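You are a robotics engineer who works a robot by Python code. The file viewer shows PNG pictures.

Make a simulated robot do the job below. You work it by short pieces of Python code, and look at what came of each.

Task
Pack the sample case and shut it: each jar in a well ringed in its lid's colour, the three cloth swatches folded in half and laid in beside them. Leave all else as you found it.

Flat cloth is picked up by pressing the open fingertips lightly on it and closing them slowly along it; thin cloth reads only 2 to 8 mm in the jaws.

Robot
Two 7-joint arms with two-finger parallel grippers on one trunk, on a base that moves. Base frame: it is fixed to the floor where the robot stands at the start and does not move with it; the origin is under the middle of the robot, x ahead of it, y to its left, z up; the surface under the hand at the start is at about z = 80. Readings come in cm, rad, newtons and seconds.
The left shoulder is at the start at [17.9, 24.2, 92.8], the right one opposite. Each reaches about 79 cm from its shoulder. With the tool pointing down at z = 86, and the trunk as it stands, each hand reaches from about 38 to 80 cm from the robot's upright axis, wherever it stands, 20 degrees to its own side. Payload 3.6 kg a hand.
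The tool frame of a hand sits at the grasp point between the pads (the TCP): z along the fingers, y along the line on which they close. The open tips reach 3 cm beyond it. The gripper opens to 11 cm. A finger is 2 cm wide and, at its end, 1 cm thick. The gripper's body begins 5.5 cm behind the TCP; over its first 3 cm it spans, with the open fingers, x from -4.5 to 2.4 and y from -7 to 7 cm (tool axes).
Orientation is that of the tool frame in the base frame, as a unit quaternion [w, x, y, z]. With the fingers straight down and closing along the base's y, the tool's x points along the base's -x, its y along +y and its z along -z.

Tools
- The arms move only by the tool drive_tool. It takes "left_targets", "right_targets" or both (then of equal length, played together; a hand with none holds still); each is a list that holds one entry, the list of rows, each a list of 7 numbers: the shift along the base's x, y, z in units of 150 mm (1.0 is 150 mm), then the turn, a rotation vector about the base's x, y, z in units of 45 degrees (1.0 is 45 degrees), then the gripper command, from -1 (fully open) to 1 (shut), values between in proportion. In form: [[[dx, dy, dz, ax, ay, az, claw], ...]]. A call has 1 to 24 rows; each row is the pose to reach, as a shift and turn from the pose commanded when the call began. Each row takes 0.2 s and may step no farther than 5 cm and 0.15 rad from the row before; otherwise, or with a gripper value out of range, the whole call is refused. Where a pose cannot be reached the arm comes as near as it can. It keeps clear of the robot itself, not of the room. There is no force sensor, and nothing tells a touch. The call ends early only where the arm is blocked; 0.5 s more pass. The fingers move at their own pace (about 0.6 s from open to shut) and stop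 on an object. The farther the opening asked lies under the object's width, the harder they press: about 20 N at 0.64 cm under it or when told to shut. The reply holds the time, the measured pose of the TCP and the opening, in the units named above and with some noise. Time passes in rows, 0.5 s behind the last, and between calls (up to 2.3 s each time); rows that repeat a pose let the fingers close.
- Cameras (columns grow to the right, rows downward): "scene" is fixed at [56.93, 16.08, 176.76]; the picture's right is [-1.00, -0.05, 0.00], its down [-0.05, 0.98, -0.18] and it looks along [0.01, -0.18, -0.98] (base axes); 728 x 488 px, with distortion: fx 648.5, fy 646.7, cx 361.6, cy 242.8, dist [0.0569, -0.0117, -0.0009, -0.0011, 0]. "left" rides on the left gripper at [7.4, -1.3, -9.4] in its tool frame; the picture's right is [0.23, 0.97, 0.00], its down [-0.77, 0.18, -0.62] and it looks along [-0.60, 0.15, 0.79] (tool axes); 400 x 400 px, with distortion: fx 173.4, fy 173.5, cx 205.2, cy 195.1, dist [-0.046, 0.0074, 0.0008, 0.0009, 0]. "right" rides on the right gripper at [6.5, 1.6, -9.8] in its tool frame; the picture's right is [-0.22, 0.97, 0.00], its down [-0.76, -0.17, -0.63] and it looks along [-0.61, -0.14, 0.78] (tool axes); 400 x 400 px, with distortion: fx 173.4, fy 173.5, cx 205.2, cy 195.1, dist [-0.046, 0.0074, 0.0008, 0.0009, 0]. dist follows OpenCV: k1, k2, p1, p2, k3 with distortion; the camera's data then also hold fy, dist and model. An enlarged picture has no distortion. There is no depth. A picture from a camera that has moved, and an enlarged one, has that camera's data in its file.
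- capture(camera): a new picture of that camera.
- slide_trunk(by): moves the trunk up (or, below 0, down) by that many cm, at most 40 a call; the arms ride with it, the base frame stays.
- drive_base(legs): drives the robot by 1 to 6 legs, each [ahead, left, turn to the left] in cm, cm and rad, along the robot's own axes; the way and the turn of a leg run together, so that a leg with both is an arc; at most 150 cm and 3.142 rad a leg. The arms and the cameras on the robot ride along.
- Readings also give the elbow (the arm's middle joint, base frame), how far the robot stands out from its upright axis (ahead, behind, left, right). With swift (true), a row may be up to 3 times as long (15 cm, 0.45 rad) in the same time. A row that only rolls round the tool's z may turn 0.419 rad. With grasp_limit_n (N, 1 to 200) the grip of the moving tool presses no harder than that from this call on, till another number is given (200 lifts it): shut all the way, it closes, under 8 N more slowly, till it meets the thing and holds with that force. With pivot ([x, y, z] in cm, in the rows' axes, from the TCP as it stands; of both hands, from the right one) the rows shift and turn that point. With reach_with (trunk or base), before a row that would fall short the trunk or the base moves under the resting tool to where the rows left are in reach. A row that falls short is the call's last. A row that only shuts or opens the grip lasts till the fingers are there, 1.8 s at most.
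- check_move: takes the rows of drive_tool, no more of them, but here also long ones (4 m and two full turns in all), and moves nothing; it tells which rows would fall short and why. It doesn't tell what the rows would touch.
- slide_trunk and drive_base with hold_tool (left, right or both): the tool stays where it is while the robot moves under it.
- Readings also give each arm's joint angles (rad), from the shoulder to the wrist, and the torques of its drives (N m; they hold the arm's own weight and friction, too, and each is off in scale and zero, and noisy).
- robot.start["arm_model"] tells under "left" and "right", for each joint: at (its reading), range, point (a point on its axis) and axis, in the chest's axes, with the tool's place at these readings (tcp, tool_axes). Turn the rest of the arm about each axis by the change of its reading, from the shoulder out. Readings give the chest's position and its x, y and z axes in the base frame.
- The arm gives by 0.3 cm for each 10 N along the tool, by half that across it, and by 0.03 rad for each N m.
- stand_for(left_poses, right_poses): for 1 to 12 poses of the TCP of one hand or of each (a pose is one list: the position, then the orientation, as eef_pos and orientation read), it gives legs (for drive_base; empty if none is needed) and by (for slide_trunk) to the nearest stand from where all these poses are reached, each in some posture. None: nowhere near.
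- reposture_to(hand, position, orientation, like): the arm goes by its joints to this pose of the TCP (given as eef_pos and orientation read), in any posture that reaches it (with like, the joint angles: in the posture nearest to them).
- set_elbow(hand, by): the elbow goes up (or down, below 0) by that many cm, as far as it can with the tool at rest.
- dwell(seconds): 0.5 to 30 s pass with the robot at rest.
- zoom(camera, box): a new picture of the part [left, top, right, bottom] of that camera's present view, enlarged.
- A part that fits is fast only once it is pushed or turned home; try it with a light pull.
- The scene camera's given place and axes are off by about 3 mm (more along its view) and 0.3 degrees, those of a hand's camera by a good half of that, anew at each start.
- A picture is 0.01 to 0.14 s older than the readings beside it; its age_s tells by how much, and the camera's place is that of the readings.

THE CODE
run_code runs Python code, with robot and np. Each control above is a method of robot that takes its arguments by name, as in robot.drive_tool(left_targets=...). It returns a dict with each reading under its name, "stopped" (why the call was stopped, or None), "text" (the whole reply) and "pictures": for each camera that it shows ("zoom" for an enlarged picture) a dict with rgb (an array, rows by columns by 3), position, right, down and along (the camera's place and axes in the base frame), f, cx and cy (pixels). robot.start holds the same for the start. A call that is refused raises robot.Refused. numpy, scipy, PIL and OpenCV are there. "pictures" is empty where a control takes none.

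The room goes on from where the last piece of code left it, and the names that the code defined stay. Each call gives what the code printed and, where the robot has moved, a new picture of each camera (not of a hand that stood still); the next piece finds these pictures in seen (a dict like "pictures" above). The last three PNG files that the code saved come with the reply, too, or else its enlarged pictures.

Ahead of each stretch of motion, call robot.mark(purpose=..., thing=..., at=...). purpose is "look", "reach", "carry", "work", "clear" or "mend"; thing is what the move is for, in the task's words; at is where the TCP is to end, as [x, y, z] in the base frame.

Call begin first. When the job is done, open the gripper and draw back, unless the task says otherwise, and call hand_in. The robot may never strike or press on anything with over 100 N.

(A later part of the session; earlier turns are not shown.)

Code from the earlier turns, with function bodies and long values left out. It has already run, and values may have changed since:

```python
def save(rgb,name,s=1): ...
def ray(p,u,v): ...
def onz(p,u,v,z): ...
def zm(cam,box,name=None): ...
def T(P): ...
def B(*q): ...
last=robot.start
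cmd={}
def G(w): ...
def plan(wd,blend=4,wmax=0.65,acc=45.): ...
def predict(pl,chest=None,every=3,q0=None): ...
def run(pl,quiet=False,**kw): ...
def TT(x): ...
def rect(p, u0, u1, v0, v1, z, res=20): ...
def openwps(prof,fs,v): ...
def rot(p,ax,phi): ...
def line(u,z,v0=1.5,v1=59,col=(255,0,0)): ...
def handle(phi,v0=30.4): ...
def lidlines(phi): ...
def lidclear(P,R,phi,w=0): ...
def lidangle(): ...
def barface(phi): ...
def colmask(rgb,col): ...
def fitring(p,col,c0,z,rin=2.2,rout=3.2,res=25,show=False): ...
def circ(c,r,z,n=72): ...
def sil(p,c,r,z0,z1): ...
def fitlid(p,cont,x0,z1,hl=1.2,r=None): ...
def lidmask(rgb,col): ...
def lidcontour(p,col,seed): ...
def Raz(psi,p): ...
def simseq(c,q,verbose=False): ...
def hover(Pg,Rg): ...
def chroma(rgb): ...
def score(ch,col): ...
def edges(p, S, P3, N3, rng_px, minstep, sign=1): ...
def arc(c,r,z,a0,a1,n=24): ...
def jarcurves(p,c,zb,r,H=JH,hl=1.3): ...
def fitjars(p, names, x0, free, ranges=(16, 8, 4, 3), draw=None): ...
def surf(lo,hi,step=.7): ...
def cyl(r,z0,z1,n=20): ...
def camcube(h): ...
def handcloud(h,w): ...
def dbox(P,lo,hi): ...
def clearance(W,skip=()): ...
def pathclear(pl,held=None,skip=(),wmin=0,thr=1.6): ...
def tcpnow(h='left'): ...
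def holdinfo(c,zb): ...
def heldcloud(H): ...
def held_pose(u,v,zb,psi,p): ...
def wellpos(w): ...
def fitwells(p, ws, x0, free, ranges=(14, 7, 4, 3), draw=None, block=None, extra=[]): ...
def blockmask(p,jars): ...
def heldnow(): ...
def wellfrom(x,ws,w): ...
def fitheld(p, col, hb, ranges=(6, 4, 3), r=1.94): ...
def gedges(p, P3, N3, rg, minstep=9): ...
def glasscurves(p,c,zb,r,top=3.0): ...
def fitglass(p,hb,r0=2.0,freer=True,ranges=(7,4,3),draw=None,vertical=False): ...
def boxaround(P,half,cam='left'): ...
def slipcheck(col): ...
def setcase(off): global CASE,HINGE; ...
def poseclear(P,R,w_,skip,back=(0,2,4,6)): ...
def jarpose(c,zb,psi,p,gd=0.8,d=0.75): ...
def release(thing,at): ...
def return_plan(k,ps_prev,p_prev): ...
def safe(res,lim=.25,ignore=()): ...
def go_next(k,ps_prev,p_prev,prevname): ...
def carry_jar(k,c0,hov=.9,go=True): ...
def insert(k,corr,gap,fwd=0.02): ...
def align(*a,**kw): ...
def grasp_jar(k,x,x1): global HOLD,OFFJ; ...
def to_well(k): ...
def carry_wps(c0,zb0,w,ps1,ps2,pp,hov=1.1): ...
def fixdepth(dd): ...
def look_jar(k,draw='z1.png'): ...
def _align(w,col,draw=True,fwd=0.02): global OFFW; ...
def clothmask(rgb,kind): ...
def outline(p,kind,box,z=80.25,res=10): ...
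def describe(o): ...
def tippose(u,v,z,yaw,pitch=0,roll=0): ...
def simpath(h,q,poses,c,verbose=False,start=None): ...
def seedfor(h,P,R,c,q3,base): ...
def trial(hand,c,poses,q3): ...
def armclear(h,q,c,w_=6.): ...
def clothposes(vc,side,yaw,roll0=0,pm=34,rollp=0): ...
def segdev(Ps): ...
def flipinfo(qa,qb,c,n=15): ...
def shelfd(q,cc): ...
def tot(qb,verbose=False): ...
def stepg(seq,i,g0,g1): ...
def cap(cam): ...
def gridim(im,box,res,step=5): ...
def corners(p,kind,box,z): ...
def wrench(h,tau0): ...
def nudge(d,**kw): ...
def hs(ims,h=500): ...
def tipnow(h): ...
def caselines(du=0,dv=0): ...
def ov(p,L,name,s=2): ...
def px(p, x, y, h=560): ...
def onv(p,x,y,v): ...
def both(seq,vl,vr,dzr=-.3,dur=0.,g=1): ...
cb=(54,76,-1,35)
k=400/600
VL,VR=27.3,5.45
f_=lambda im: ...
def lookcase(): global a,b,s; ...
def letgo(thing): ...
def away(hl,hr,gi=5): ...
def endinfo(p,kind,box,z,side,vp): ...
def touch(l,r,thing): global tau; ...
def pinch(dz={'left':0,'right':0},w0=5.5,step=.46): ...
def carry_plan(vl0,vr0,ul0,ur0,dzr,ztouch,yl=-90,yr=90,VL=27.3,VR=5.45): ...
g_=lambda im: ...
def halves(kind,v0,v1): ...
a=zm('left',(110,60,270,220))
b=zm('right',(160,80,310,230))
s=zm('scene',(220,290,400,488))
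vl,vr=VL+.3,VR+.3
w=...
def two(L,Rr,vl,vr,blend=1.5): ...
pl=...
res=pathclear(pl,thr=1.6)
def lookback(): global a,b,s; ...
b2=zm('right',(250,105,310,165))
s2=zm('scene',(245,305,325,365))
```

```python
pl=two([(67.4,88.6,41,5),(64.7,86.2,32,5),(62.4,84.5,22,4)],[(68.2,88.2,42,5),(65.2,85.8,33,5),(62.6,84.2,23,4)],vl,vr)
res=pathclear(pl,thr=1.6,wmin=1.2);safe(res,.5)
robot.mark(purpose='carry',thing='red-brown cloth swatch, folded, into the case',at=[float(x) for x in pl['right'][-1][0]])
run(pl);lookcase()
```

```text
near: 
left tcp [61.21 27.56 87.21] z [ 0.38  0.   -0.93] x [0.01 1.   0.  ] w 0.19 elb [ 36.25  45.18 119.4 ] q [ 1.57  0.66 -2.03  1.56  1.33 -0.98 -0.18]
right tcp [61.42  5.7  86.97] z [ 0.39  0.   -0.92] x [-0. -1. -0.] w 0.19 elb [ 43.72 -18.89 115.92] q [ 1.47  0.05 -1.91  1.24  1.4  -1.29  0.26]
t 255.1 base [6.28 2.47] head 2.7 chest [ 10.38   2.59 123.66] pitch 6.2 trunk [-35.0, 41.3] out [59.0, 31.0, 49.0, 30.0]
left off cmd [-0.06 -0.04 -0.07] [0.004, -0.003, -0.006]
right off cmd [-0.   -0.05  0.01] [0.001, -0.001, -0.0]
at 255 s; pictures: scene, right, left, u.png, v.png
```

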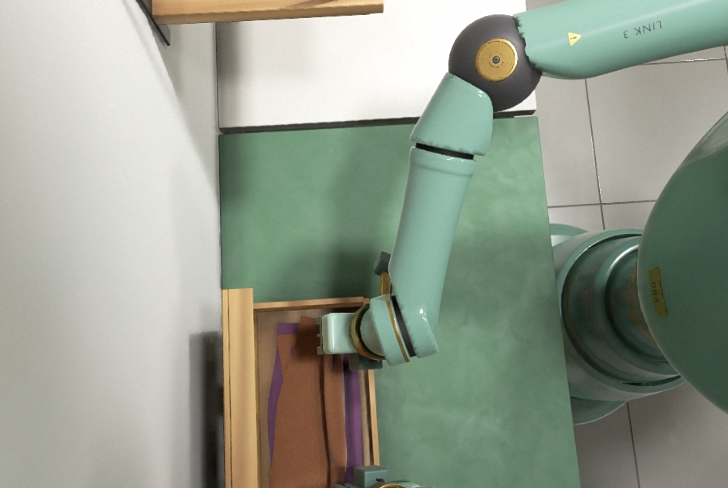

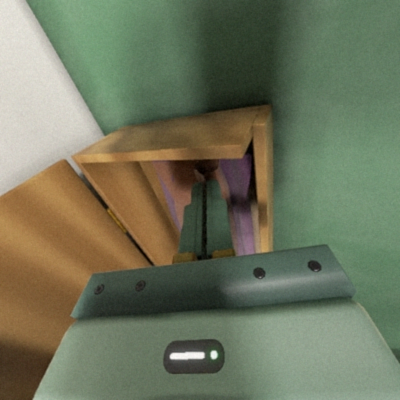

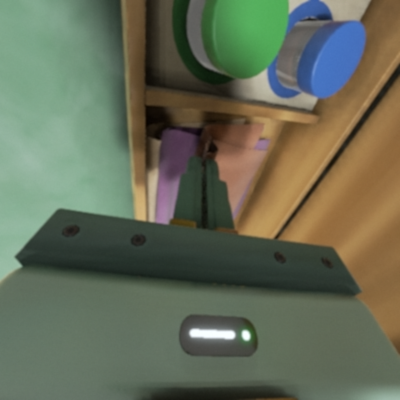

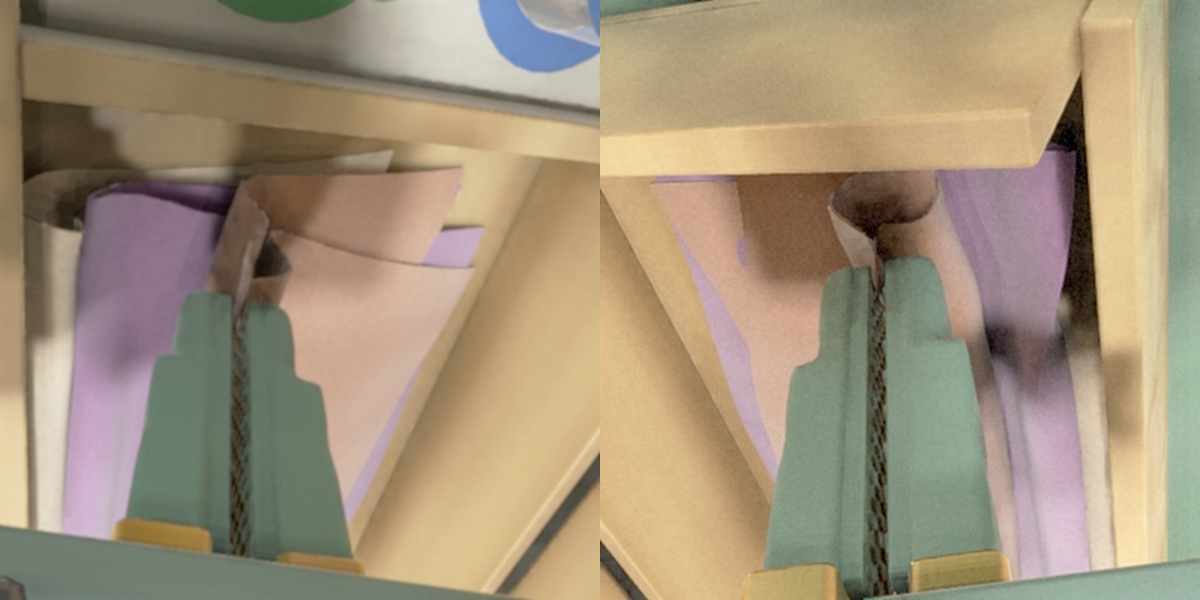

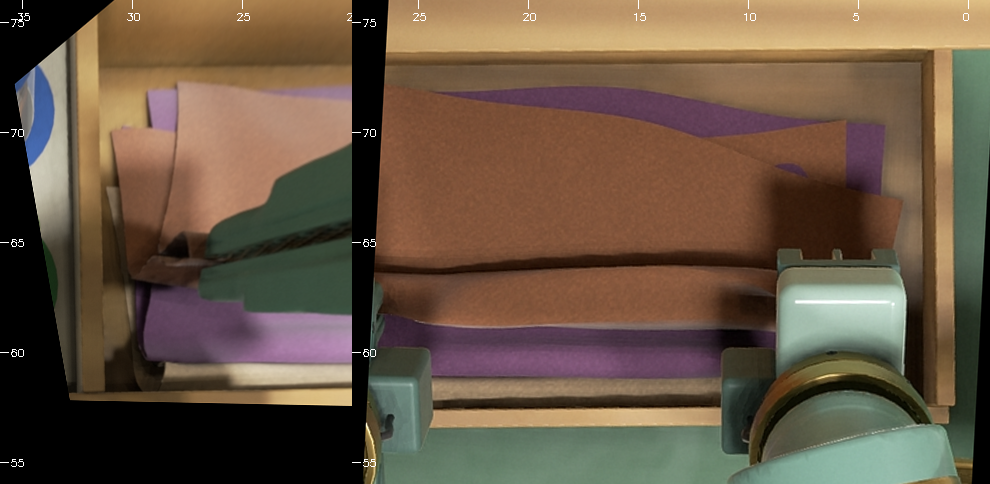

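```python
seq=[(65.6,89,33,8),(66.3,94.5,36,11),(62,98.3,30,13),(54,98.3,20,13),(52.5,93.6,16,9),(47,87.8,12,8),(42.0,82.9,8,5)]
pl=two(seq,[(u,z-.2,p,sp) for u,z,p,sp in seq],vl,vr,2.)
predict(pl);res=pathclear(pl,thr=2);safe(res,.6)
robot.mark(purpose='mend',thing='red-brown cloth swatch: grip the right end anew on its middle line',at=[float(x) for x in pl['right'][-1][0]])
run(pl)
tb=(34,57,0,33)
def looktab():
    global a,b,s
    a=zm('left',(130,80,310,260));b=zm('right',(110,100,280,270));s=zm('scene',(380,295,540,488))
    save(hs([f_(a['rgb']),f_(b['rgb'])],600),'u.png')
    save(np.hstack([gridim(rect(a,34,57,20,35,80.1,22),(34,57,20,35),22),gridim(rect(s,34,57,0,28,80.4,22),(34,57,0,28),22),gridim(rect(b,34,57,-1,14,79.9,22),(34,57,-1,14),22)]),'v.png')
looktab()
```

```text
left 26 rows; elbow vmax 50.9, min margin 0.36, max err 0.01 end q [ 1.59  0.9  -2.17  2.16  1.28 -1.22  0.19] elb [ 30.9   50.88 119.9 ]
right 26 rows; elbow vmax -18.9, min margin 0.46, max err 0.02 end q [ 1.47  0.1  -2.    1.8   1.53 -1.47  0.76] elb [ 43.87 -20.39 115.93]
near: 
left tcp [41.55 27.6  85.84] z [ 0.14  0.   -0.99] x [0. 1. 0.] w 0.19 elb [ 30.81  50.89 119.81] q [ 1.58  0.91 -2.17  2.16  1.28 -1.23  0.19]
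right tcp [41.53  5.72 85.75] z [ 0.14  0.   -0.99] x [-0. -1. -0.] w 0.19 elb [ 43.85 -20.53 116.01] q [ 1.47  0.1  -2.    1.81  1.52 -1.47  0.77]
t 261.2 base [6.28 2.47] head 2.7 chest [ 10.33   2.62 123.7 ] pitch 6.1 trunk [-35.0, 41.3] out [43.0, 31.0, 54.0, 31.0]
left off cmd [-0.04 -0.   -0.03] [0.004, -0.002, -0.004]
right off cmd [-0.05 -0.03  0.08] [0.004, -0.002, -0.001]
at 261 s; pictures: scene, right, left, u.png, v.png
```

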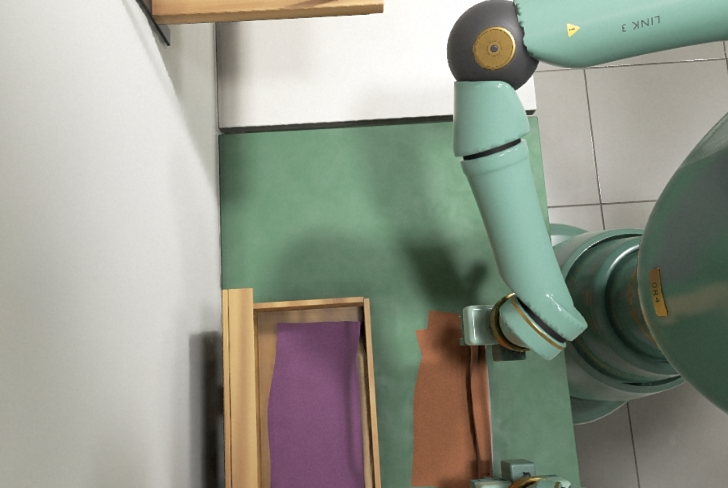

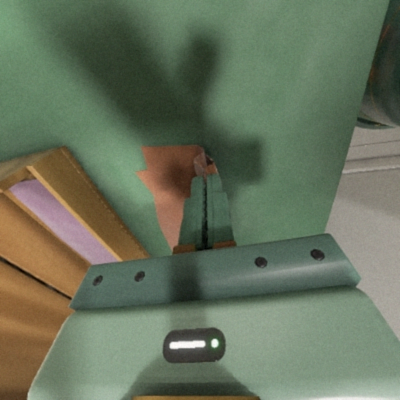

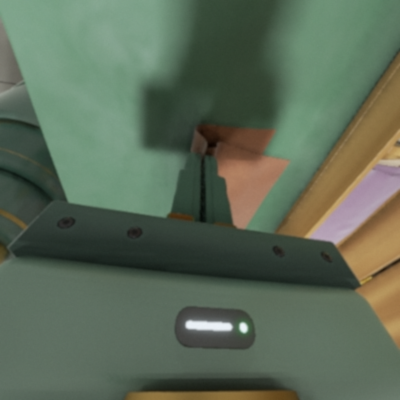

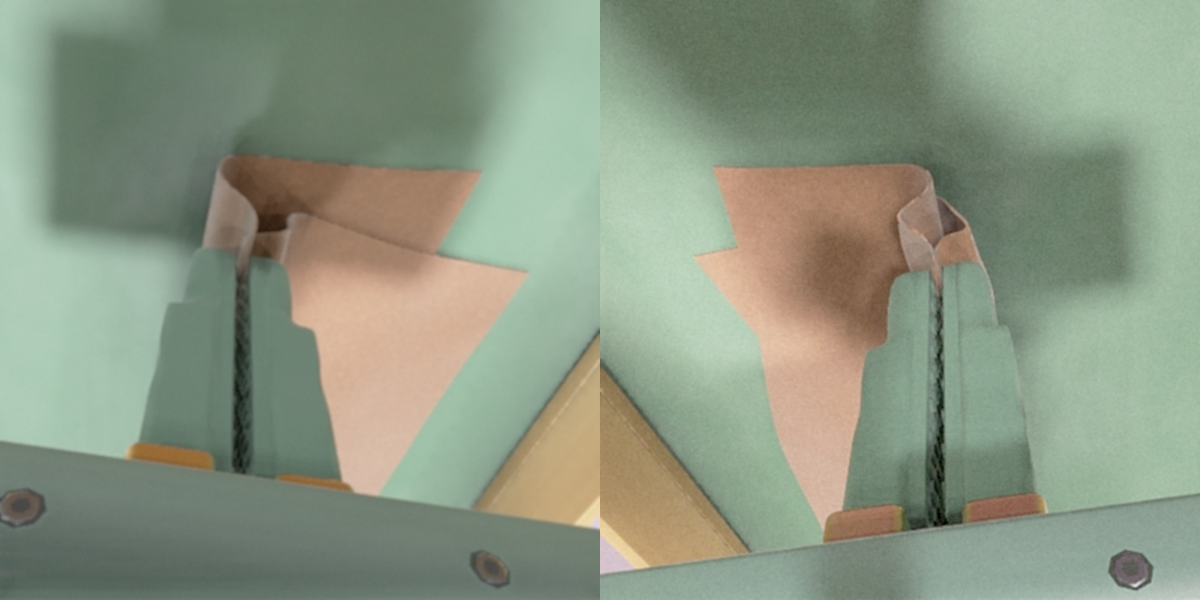

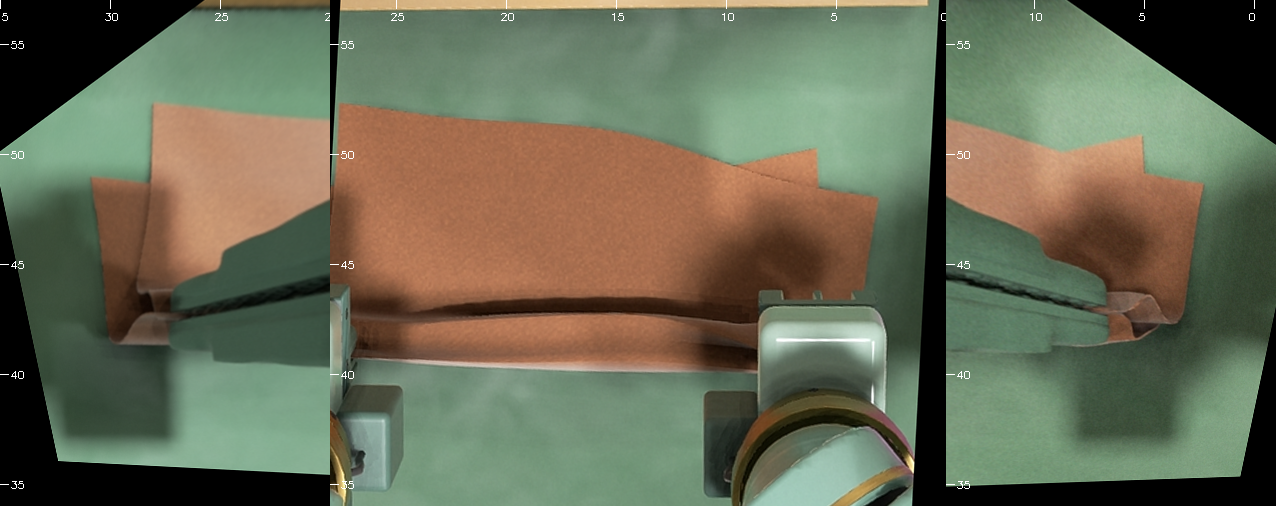

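```python
pl=plan({'right':[(*tippose(42.4,vr,80.9,90,4),1,3)]});run(pl,quiet=True)
P,R,g=cmd['right']
run({'right':[(P+B(-.3,0,.1),R,G(1.2)),(P+B(-.6,0,.35),R,G(2.2)),(P+B(-.9,0,.6),R,G(3.0))]})
b=zm('right',(140,110,260,230));s=zm('scene',(400,295,520,400))
save(hs([f_(b['rgb']),s['rgb']],600),'u.png');save(gridim(rect(b,35,53,0,12,79.9,36),(35,53,0,12),36,1),'v.png')
```

```text
left tcp [41.57 27.62 85.85] z [ 0.14  0.   -0.99] x [0.01 1.   0.  ] w 0.19 elb [ 30.81  50.89 119.81] q [ 1.58  0.91 -2.17  2.16  1.28 -1.23  0.19]
right tcp [41.31  5.78 84.55] z [ 0.07  0.   -1.  ] x [-0. -1. -0.] w 2.98 elb [ 43.55 -20.57 114.99] q [ 1.44  0.1  -1.99  1.75  1.57 -1.44  0.68]
t 263.4 base [6.28 2.47] head 2.7 chest [ 10.34   2.62 123.7 ] pitch 6.1 trunk [-35.0, 41.3] out [42.0, 31.0, 54.0, 31.0]
right off cmd [0.02 0.03 0.06] [0.001, -0.002, -0.001]
at 263 s; pictures: scene, right, u.png, v.png
```

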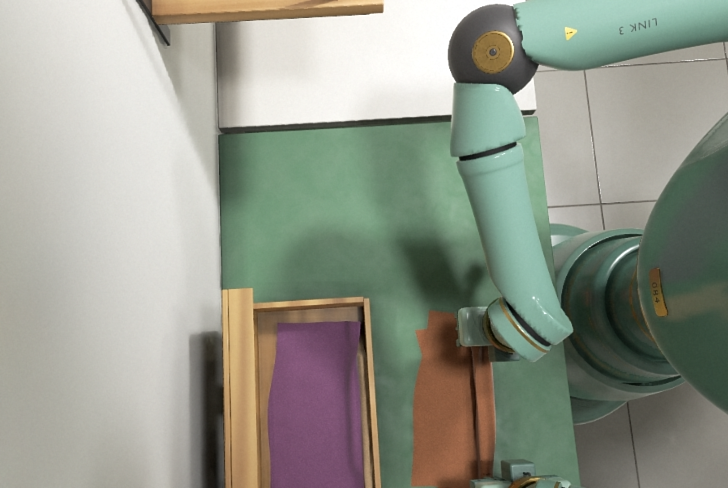

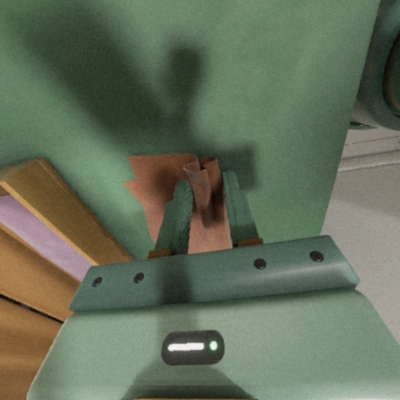

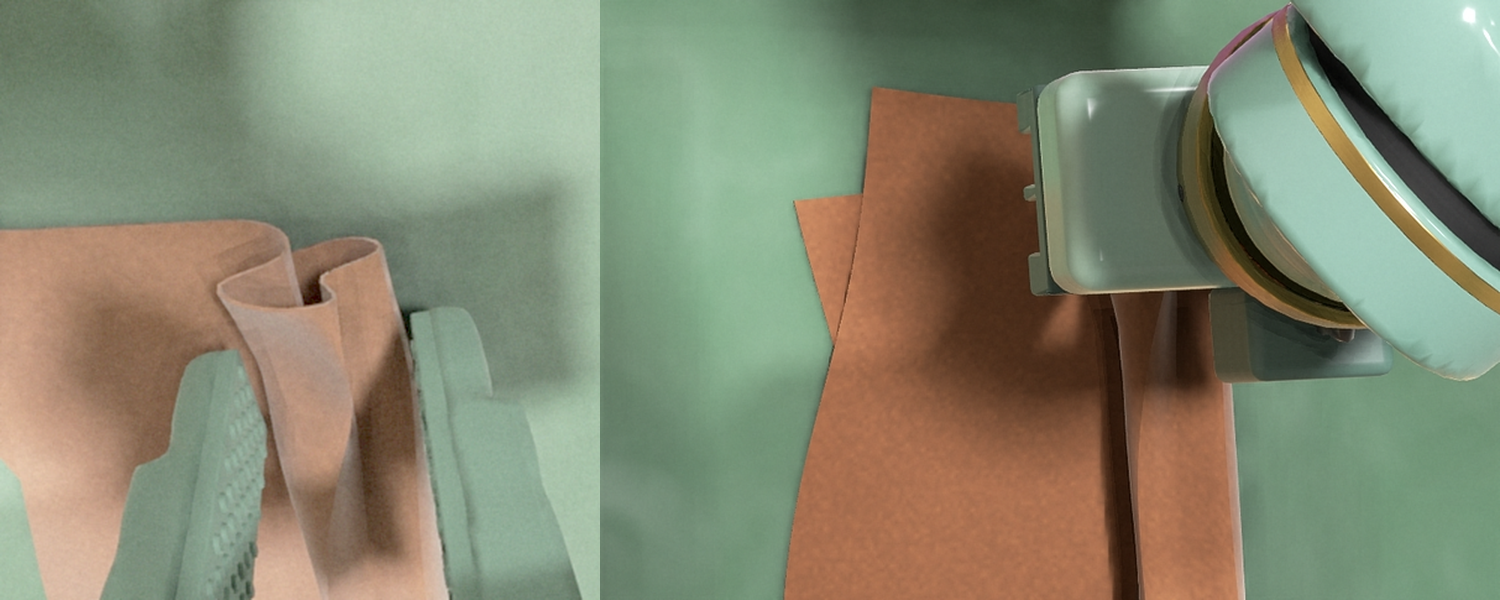

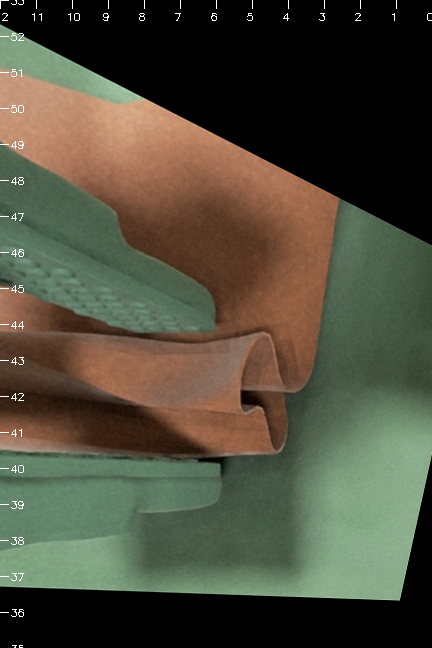

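```python
b_old=b
pl=plan({'right':[(*tippose(41.3,vr+.2,82.7,90,2),G(3.0),3),(*tippose(38.9,vr+.3,82.7,90,1),G(3.0),4)]},blend=.6);run(pl)
b=zm('right',(120,100,240,220))
save(hs([f_(b_old['rgb']),f_(b['rgb'])],800),'u.png')
```

```text
left tcp [41.57 27.61 85.85] z [ 0.14  0.   -0.99] x [0.01 1.   0.  ] w 0.19 elb [ 30.81  50.89 119.81] q [ 1.58  0.91 -2.17  2.16  1.28 -1.23  0.19]
right tcp [38.8   6.07 85.74] z [ 0.02  0.   -1.  ] x [ 0. -1. -0.] w 2.98 elb [ 43.78 -20.31 115.5 ] q [ 1.46  0.1  -1.98  1.82  1.63 -1.45  0.73]
t 265.0 base [6.28 2.47] head 2.7 chest [ 10.34   2.62 123.7 ] pitch 6.1 trunk [-35.0, 41.3] out [43.0, 31.0, 54.0, 31.0]
right off cmd [-0.04  0.02  0.04] [0.004, -0.004, 0.0]
at 265 s; pictures: scene, right, u.png
```

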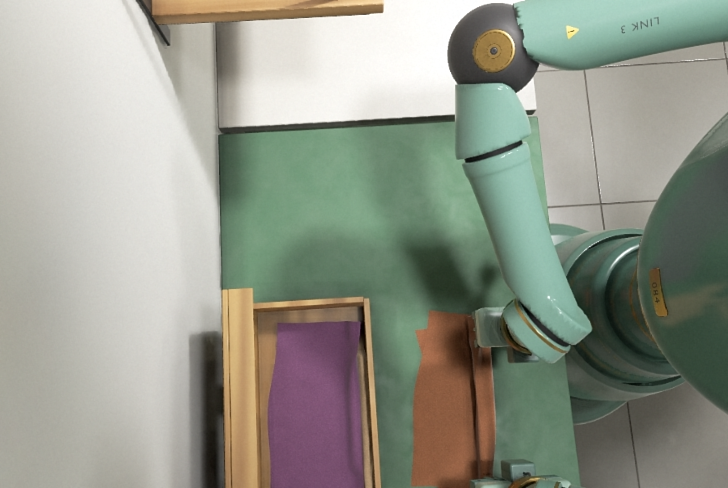

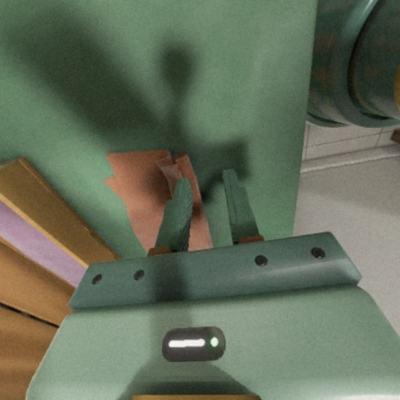

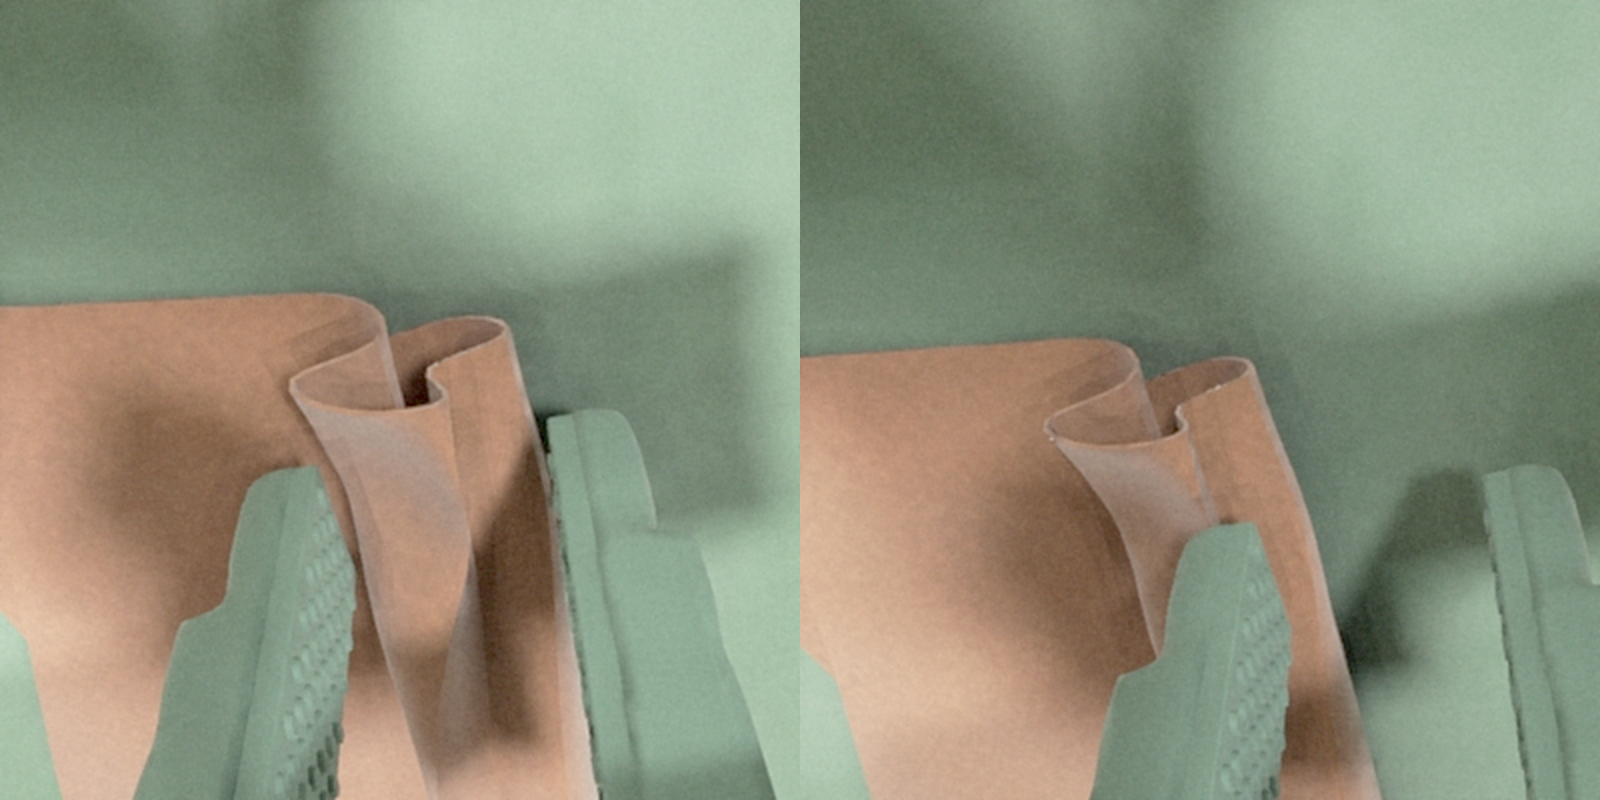

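```python
def tri2(p1,x1,p2,x2):
    o1,d1=ray(p1,*x1);o2,d2=ray(p2,*x2);t=np.linalg.lstsq(np.c_[d1,-d2],o2-o1,rcond=None)[0];A_,B_=o1+d1*t[0],o2+d2*t[1];return T((A_+B_)/2),np.linalg.norm(A_-B_)
for nm,x1,x2 in (('apex',(505,325),(452,366)),('valley',(427,372),(378,412)),('ridge',(443,393),(386,424)),('shoulder',(290,383),(246,427)),('Z low',(384,323),(338,362))):
    print(nm,*tri2(b_old,np.array(x1)/2,b,np.array(x2)/2))
pr_now=seen['right'];print(*tri2(b_old,(100,151),b,(70,173)))
s=zm('scene',(400,295,520,400));save(gridim(rect(s,36,53,0,16,80.8,40),(36,53,0,16),40,1),'v.png')
```

```text
apex [40.39  4.   80.55] 0.04821389244294384
valley [41.45  4.13 81.26] 0.0737343418454639
ridge [41.11  3.9  82.24] 0.010977525624739705
shoulder [43.11  3.66 81.85] 0.1179309369938745
Z low [41.9   3.48 80.87] 0.005898337952690371
[43.28  1.76 83.28] 0.08806760678088696
at 265 s; pictures: v.png
```

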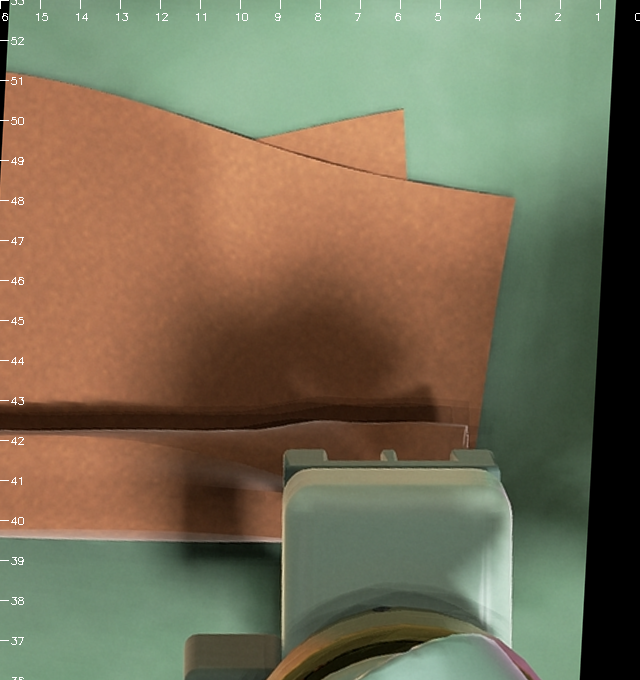

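```python
tau={'right':np.array(last['right_joint torques'])}
v_=6.05;g3=G(3.0)
pl=plan({'right':[(*tippose(38.35,v_,82.4,90,3),g3,3),(*tippose(38.4,v_,81.5,90,5),g3,3),(*tippose(40.2,v_,81.2,90,5),g3,2.5),(*tippose(40.5,v_,80.3,90,5),g3,2),(*tippose(40.5,v_,79.65,90,5),g3,1.5)]},blend=.3)
run(pl);print(*wrench('right',tau['right']))
b=zm('right',(140,115,260,235));s=zm('scene',(400,295,520,400))
save(hs([f_(b['rgb']),s['rgb']],600),'u.png')
```

```text
left tcp [41.56 27.62 85.86] z [ 0.14  0.   -0.99] x [0.01 1.   0.  ] w 0.19 elb [ 30.81  50.89 119.81] q [ 1.58  0.91 -2.17  2.16  1.28 -1.23  0.19]
right tcp [40.25  6.1  82.88] z [ 0.09 -0.   -1.  ] x [ 0. -1.  0.] w 3.0 elb [ 43.23 -19.85 113.9 ] q [ 1.41  0.08 -2.02  1.74  1.51 -1.43  0.72]
t 267.4 base [6.29 2.47] head 2.7 chest [ 10.34   2.63 123.69] pitch 6.1 trunk [-35.0, 41.3] out [42.0, 31.0, 54.0, 31.0]
right off cmd [0.01 0.05 0.24] [-0.002, -0.001, 0.002]
[1.3  3.72 2.17] [-1.13  1.19 -2.19  0.24  0.27 -0.12 -0.08]
at 267 s; pictures: scene, right, u.png
```

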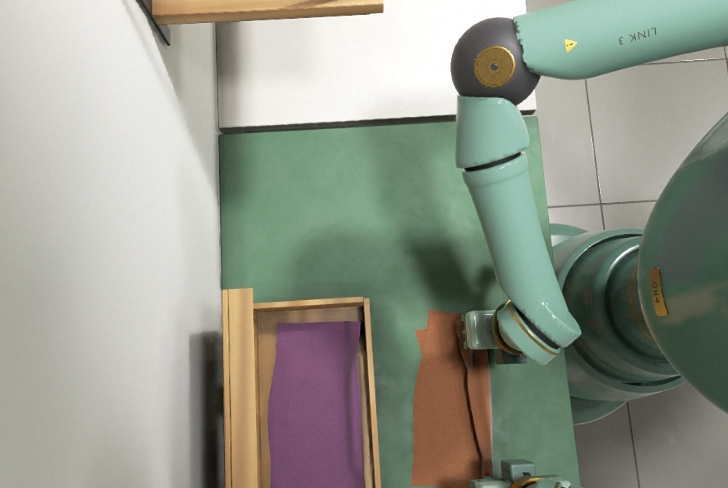

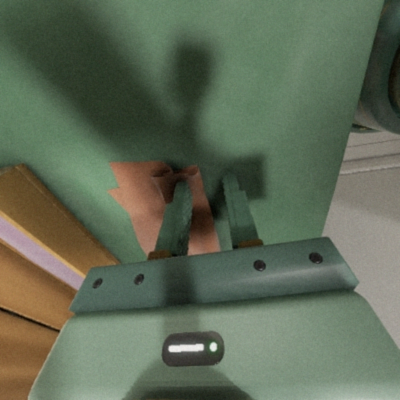

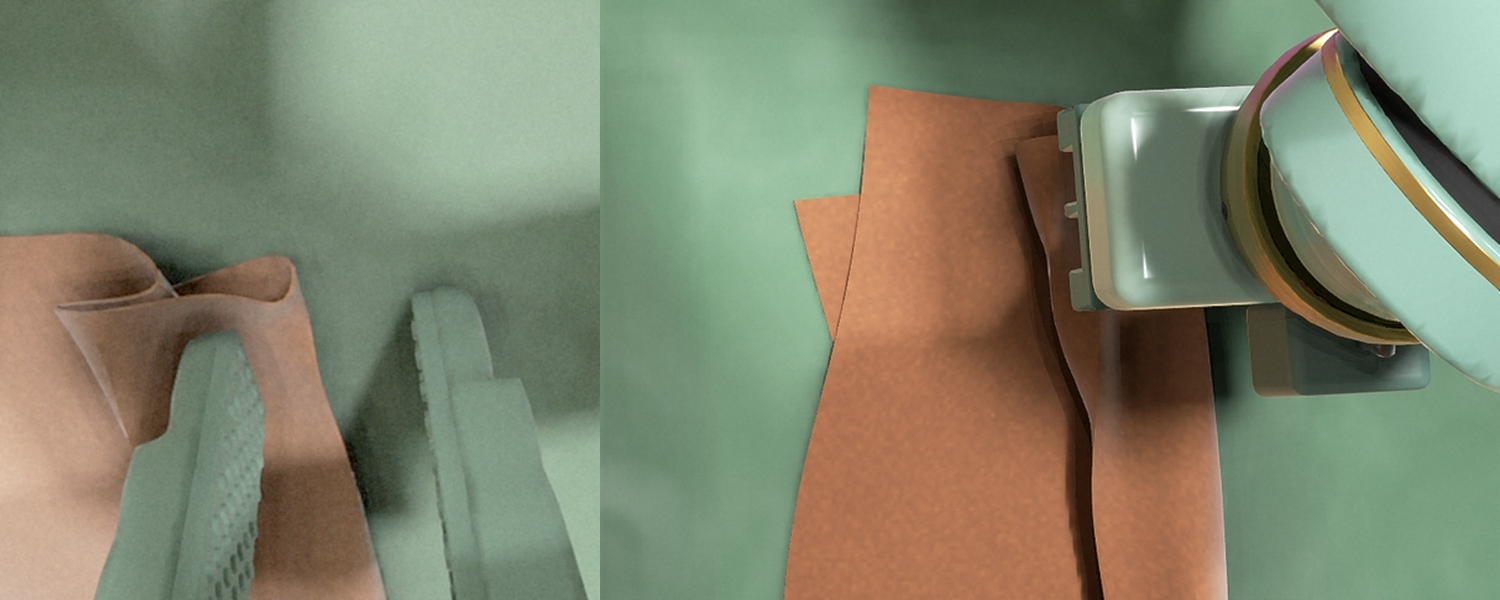

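```python
pl=plan({'right':[(*tippose(40.6,v_,82.9,90,3),g3,5),(*tippose(48.6,3.35,82.9,90,0),g3,10),(*tippose(48.9,3.3,80.6,90,0),g3,5),(*tippose(48.9,3.3,79.6,90,0),g3,2)]},blend=.8)
res=pathclear(pl,thr=1.5);safe(res,.5,ignore=[('r.fin','table')]);run(pl)
b=zm('right',(130,110,330,310));save(gridim(rect(b,37,55,-1,12,79.8,36),(37,55,-1,12),36,1),'v.png')
```

```text
near: r.fin-table -0.5@12
left tcp [41.55 27.6  85.86] z [ 0.14  0.   -0.99] x [0.01 1.   0.  ] w 0.19 elb [ 30.81  50.89 119.81] q [ 1.58  0.91 -2.17  2.16  1.28 -1.23  0.19]
right tcp [48.89  3.28 82.78] z [ 0.  0. -1.] x [ 0. -1. -0.] w 2.95 elb [ 43.23 -22.56 113.81] q [ 1.39  0.17 -1.91  1.48  1.69 -1.38  0.28]
t 270.2 base [6.29 2.47] head 2.7 chest [ 10.33   2.6  123.69] pitch 6.1 trunk [-35.0, 41.3] out [48.0, 31.0, 54.0, 33.0]
right off cmd [-0.01 -0.02  0.18] [0.003, -0.003, 0.003]
at 270 s; pictures: scene, right, v.png
```

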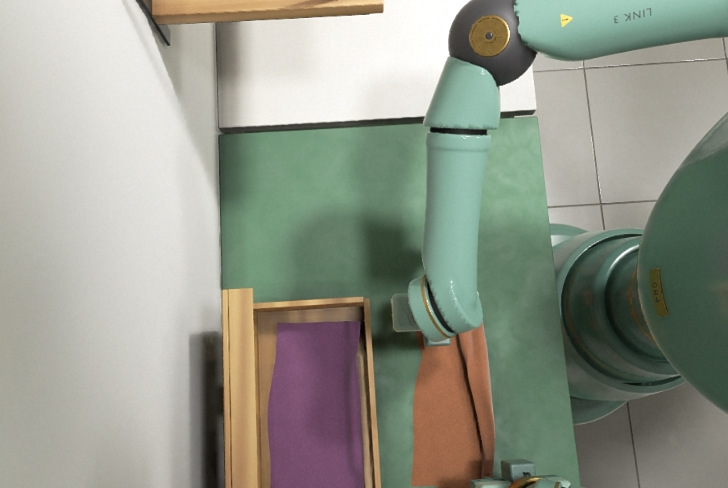

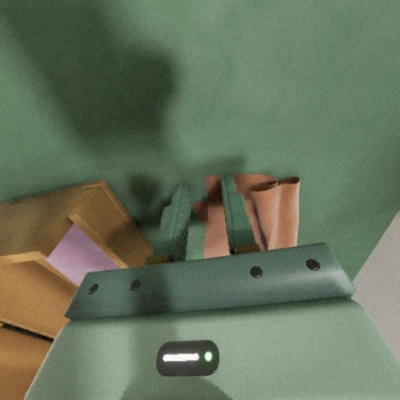

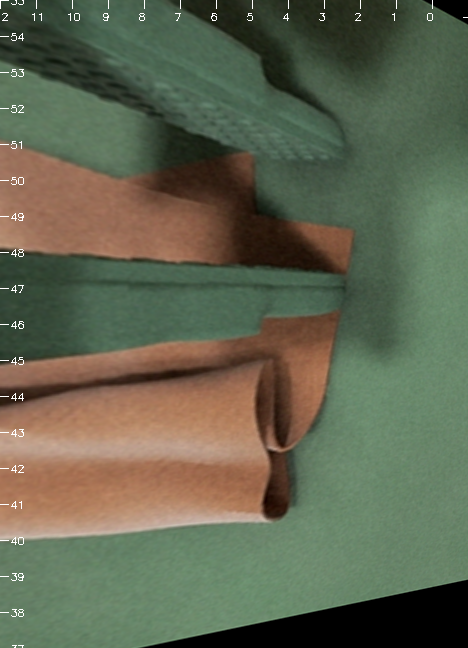

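```python
pl=plan({'right':[(*tippose(51.2,3.75,79.58,92,0),g3,2.5)]})
res=pathclear(pl,thr=2);safe(res,.5,ignore=[('r.fin','table')]);run(pl)
b=zm('right',(140,110,340,310));save(gridim(rect(b,37,55,-1,12,79.8,36),(37,55,-1,12),36,1),'v.png')
a=zm('left',(130,80,310,260));save(gridim(rect(a,37,55,20,35,80.1,30),(37,55,20,35),30,1),'u.png')
```

```text
near: r.fin-table -0.5@4, r.body-rside 1.2@4
left tcp [41.54 27.61 85.86] z [ 0.14  0.   -0.99] x [0.01 1.   0.  ] w 0.19 elb [ 30.81  50.89 119.81] q [ 1.58  0.91 -2.17  2.16  1.28 -1.23  0.19]
right tcp [51.04  3.81 82.77] z [-0.  0. -1.] x [ 0.03 -1.   -0.  ] w 3.02 elb [ 43.14 -21.56 113.51] q [ 1.38  0.14 -1.88  1.37  1.73 -1.39  0.17]
t 271.5 base [6.28 2.47] head 2.7 chest [ 10.32   2.62 123.69] pitch 6.1 trunk [-35.0, 41.3] out [50.0, 31.0, 54.0, 32.0]
right off cmd [-0.16  0.06  0.19] [0.001, 0.004, -0.005]
at 272 s; pictures: scene, right, v.png, u.png
```

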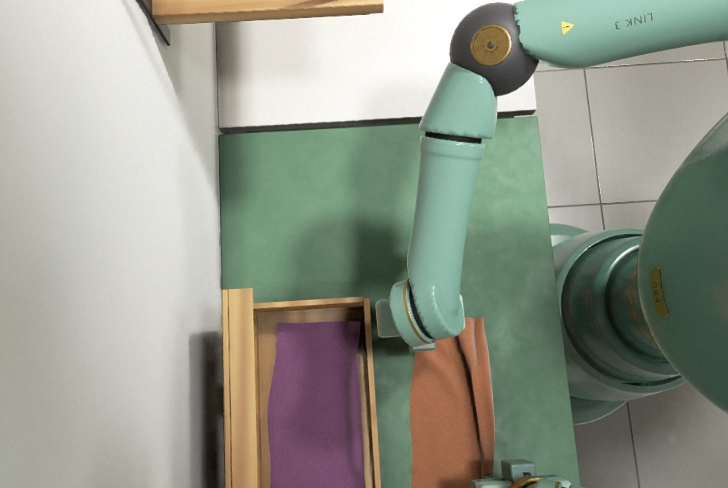

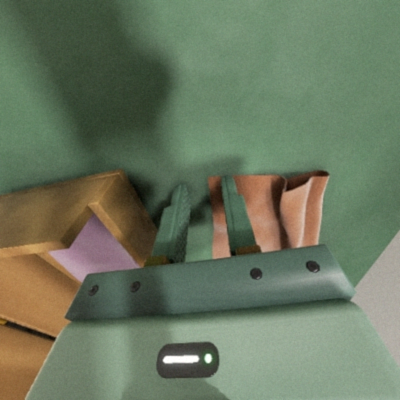

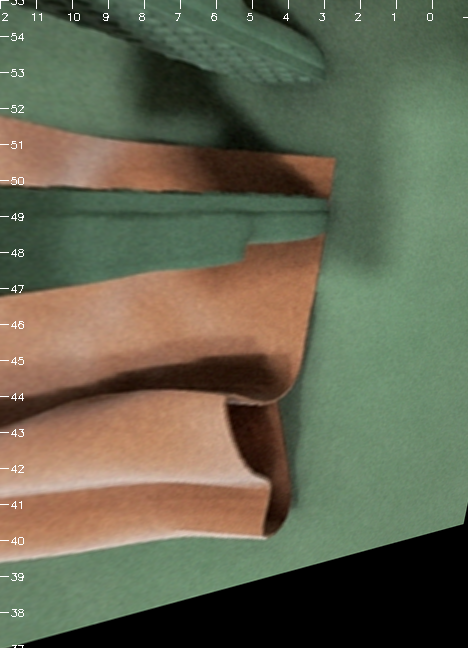

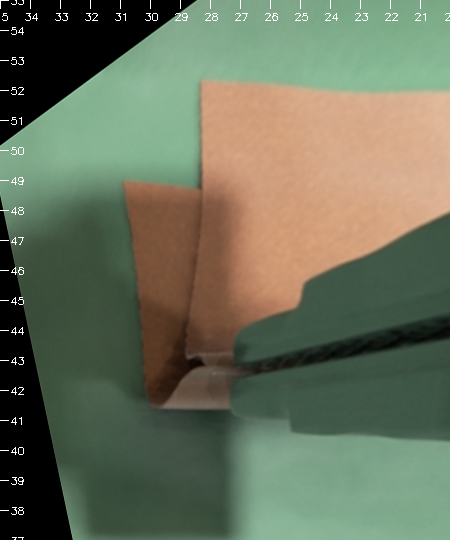

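```python
v_=6.2
pl=plan({'right':[(*tippose(50.9,3.9,83.3,91.5,0),g3,6),(*tippose(42.3,v_,83.5,90,1),g3,11),(*tippose(41.9,v_,80.6,90,1),g3,5)]},blend=1.)
pl['right']=stepg(pl['right'],4,g3,G(7.0))
res=pathclear(pl,thr=2);safe(res,.5,ignore=[('r.fin','table')]);run(pl,quiet=True)
seq=[(*tippose(38.4+w_/2,v_,80.6-.1*i/9,90,1+i/3),G(w_)) for i,w_ in enumerate(np.linspace(7,2.9,10)[1:],1)]
run({'right':seq})
b=zm('right',(110,110,270,270));s=zm('scene',(400,295,520,400))
save(hs([f_(b['rgb']),s['rgb']],600),'u.png');save(gridim(rect(b,35,53,0,12,79.9,36),(35,53,0,12),36,1),'v.png')
```

```text
near: r.fin-table -0.2@0, r.body-rside 1.3@0
left tcp [41.56 27.62 85.84] z [ 0.14  0.   -0.99] x [0.01 1.   0.  ] w 0.19 elb [ 30.81  50.89 119.81] q [ 1.58  0.91 -2.17  2.16  1.28 -1.23  0.19]
right tcp [39.65  6.21 83.55] z [ 0.07  0.   -1.  ] x [ 0. -1. -0.] w 2.88 elb [ 43.43 -19.77 114.51] q [ 1.43  0.07 -2.02  1.76  1.54 -1.42  0.73]
t 276.2 base [6.28 2.47] head 2.7 chest [ 10.35   2.63 123.68] pitch 6.1 trunk [-35.0, 41.3] out [42.0, 31.0, 54.0, 31.0]
right off cmd [0.01 0.01 0.06] [0.002, 0.002, 0.002]
at 276 s; pictures: scene, right, u.png, v.png
```

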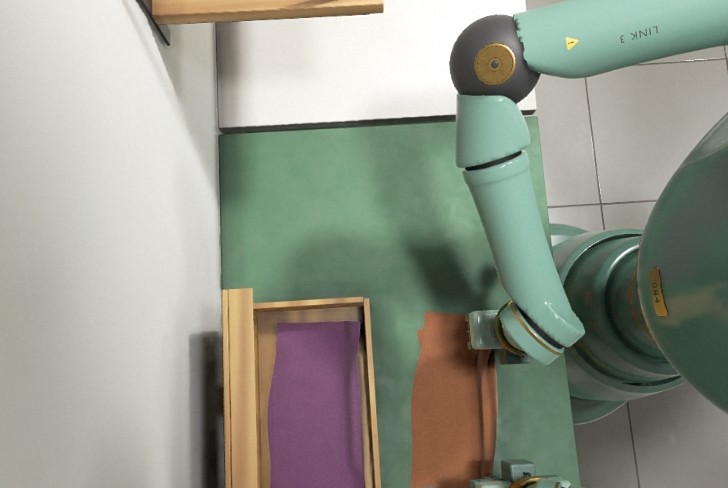

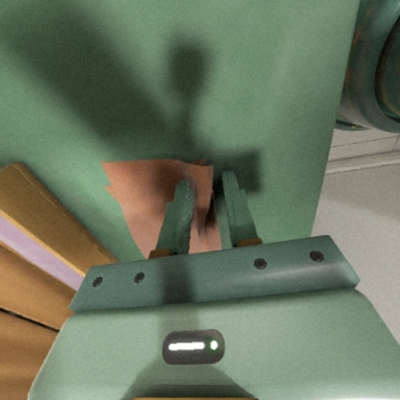

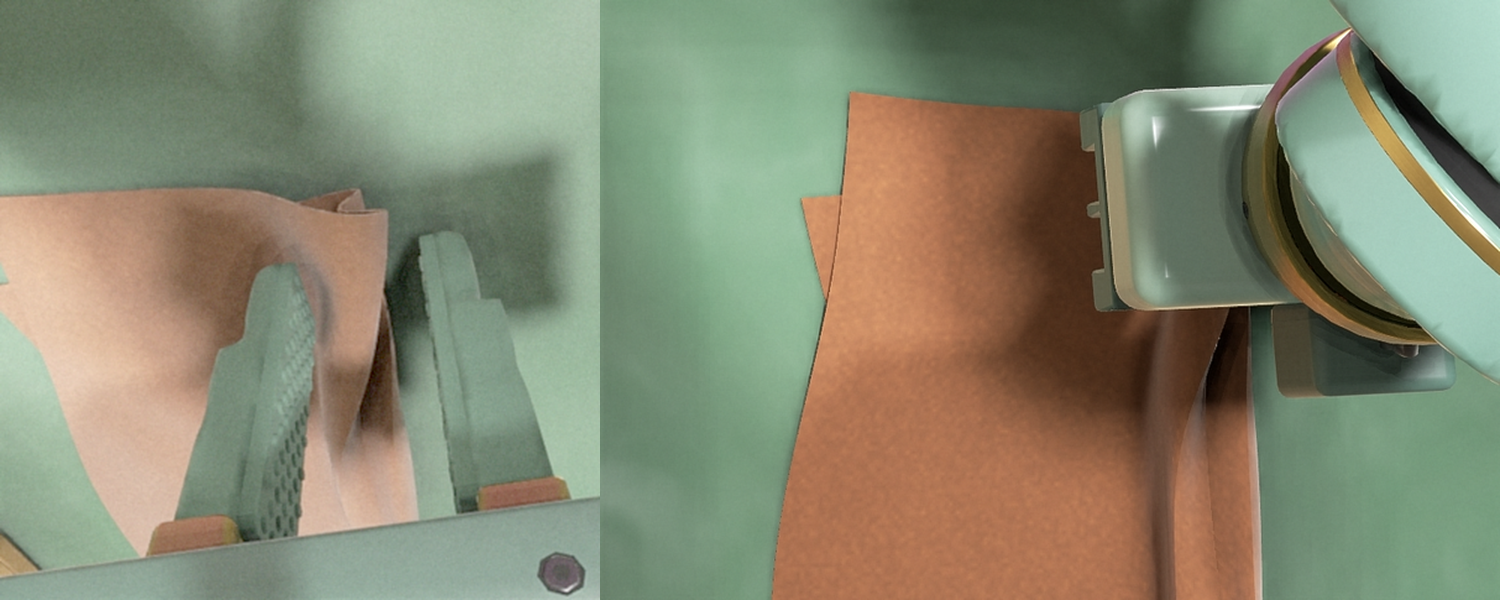

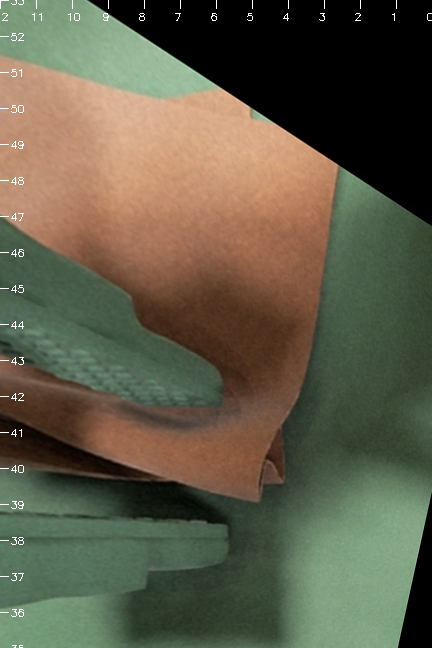

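```python
pl=plan({'right':[(*tippose(40.15,v_,79.68,90,4),G(2.9),1.5)]});run(pl)
ws=[2.45,2.0,1.55,1.1,.65,0]
run({'right':[(*tippose(41.6-max(w_,.35)/2-.06*i,v_,79.68+.012*i,90,4),G(w_)) for i,w_ in enumerate(ws,1)]})
b=zm('right',(140,120,260,240));s=zm('scene',(400,295,520,400))
save(hs([f_(b['rgb']),s['rgb']],600),'u.png')
```

```text
left tcp [41.56 27.61 85.85] z [ 0.14  0.   -0.99] x [0.01 1.   0.  ] w 0.19 elb [ 30.81  50.89 119.81] q [ 1.58  0.91 -2.17  2.16  1.28 -1.23  0.19]
right tcp [39.93  6.22 82.84] z [ 0.07  0.   -1.  ] x [ 0. -1. -0.] w 2.86 elb [ 43.24 -19.65 114.  ] q [ 1.41  0.07 -2.02  1.74  1.53 -1.41  0.71]
t 277.3 base [6.28 2.47] head 2.7 chest [ 10.35   2.62 123.69] pitch 6.1 trunk [-35.0, 41.3] out [42.0, 31.0, 54.0, 31.0]
right off cmd [-0.01  0.02  0.17] [0.0, 0.003, 0.002]
left tcp [41.53 27.61 85.85] z [ 0.14  0.   -0.99] x [0.01 1.   0.  ] w 0.19 elb [ 30.81  50.89 119.81] q [ 1.58  0.91 -2.17  2.16  1.28 -1.23  0.19]
right tcp [40.75  6.24 82.94] z [ 0.06 -0.   -1.  ] x [ 0. -1.  0.] w 0.29 elb [ 43.33 -19.75 114.09] q [ 1.41  0.08 -2.02  1.71  1.55 -1.4   0.67]
t 279.2 base [6.28 2.47] head 2.7 chest [ 10.31   2.63 123.69] pitch 6.1 trunk [-35.0, 41.3] out [42.0, 31.0, 54.0, 31.0]
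right off cmd [-0.1   0.04  0.2 ] [-0.003, 0.006, 0.002]
at 279 s; pictures: scene, right, u.png
```

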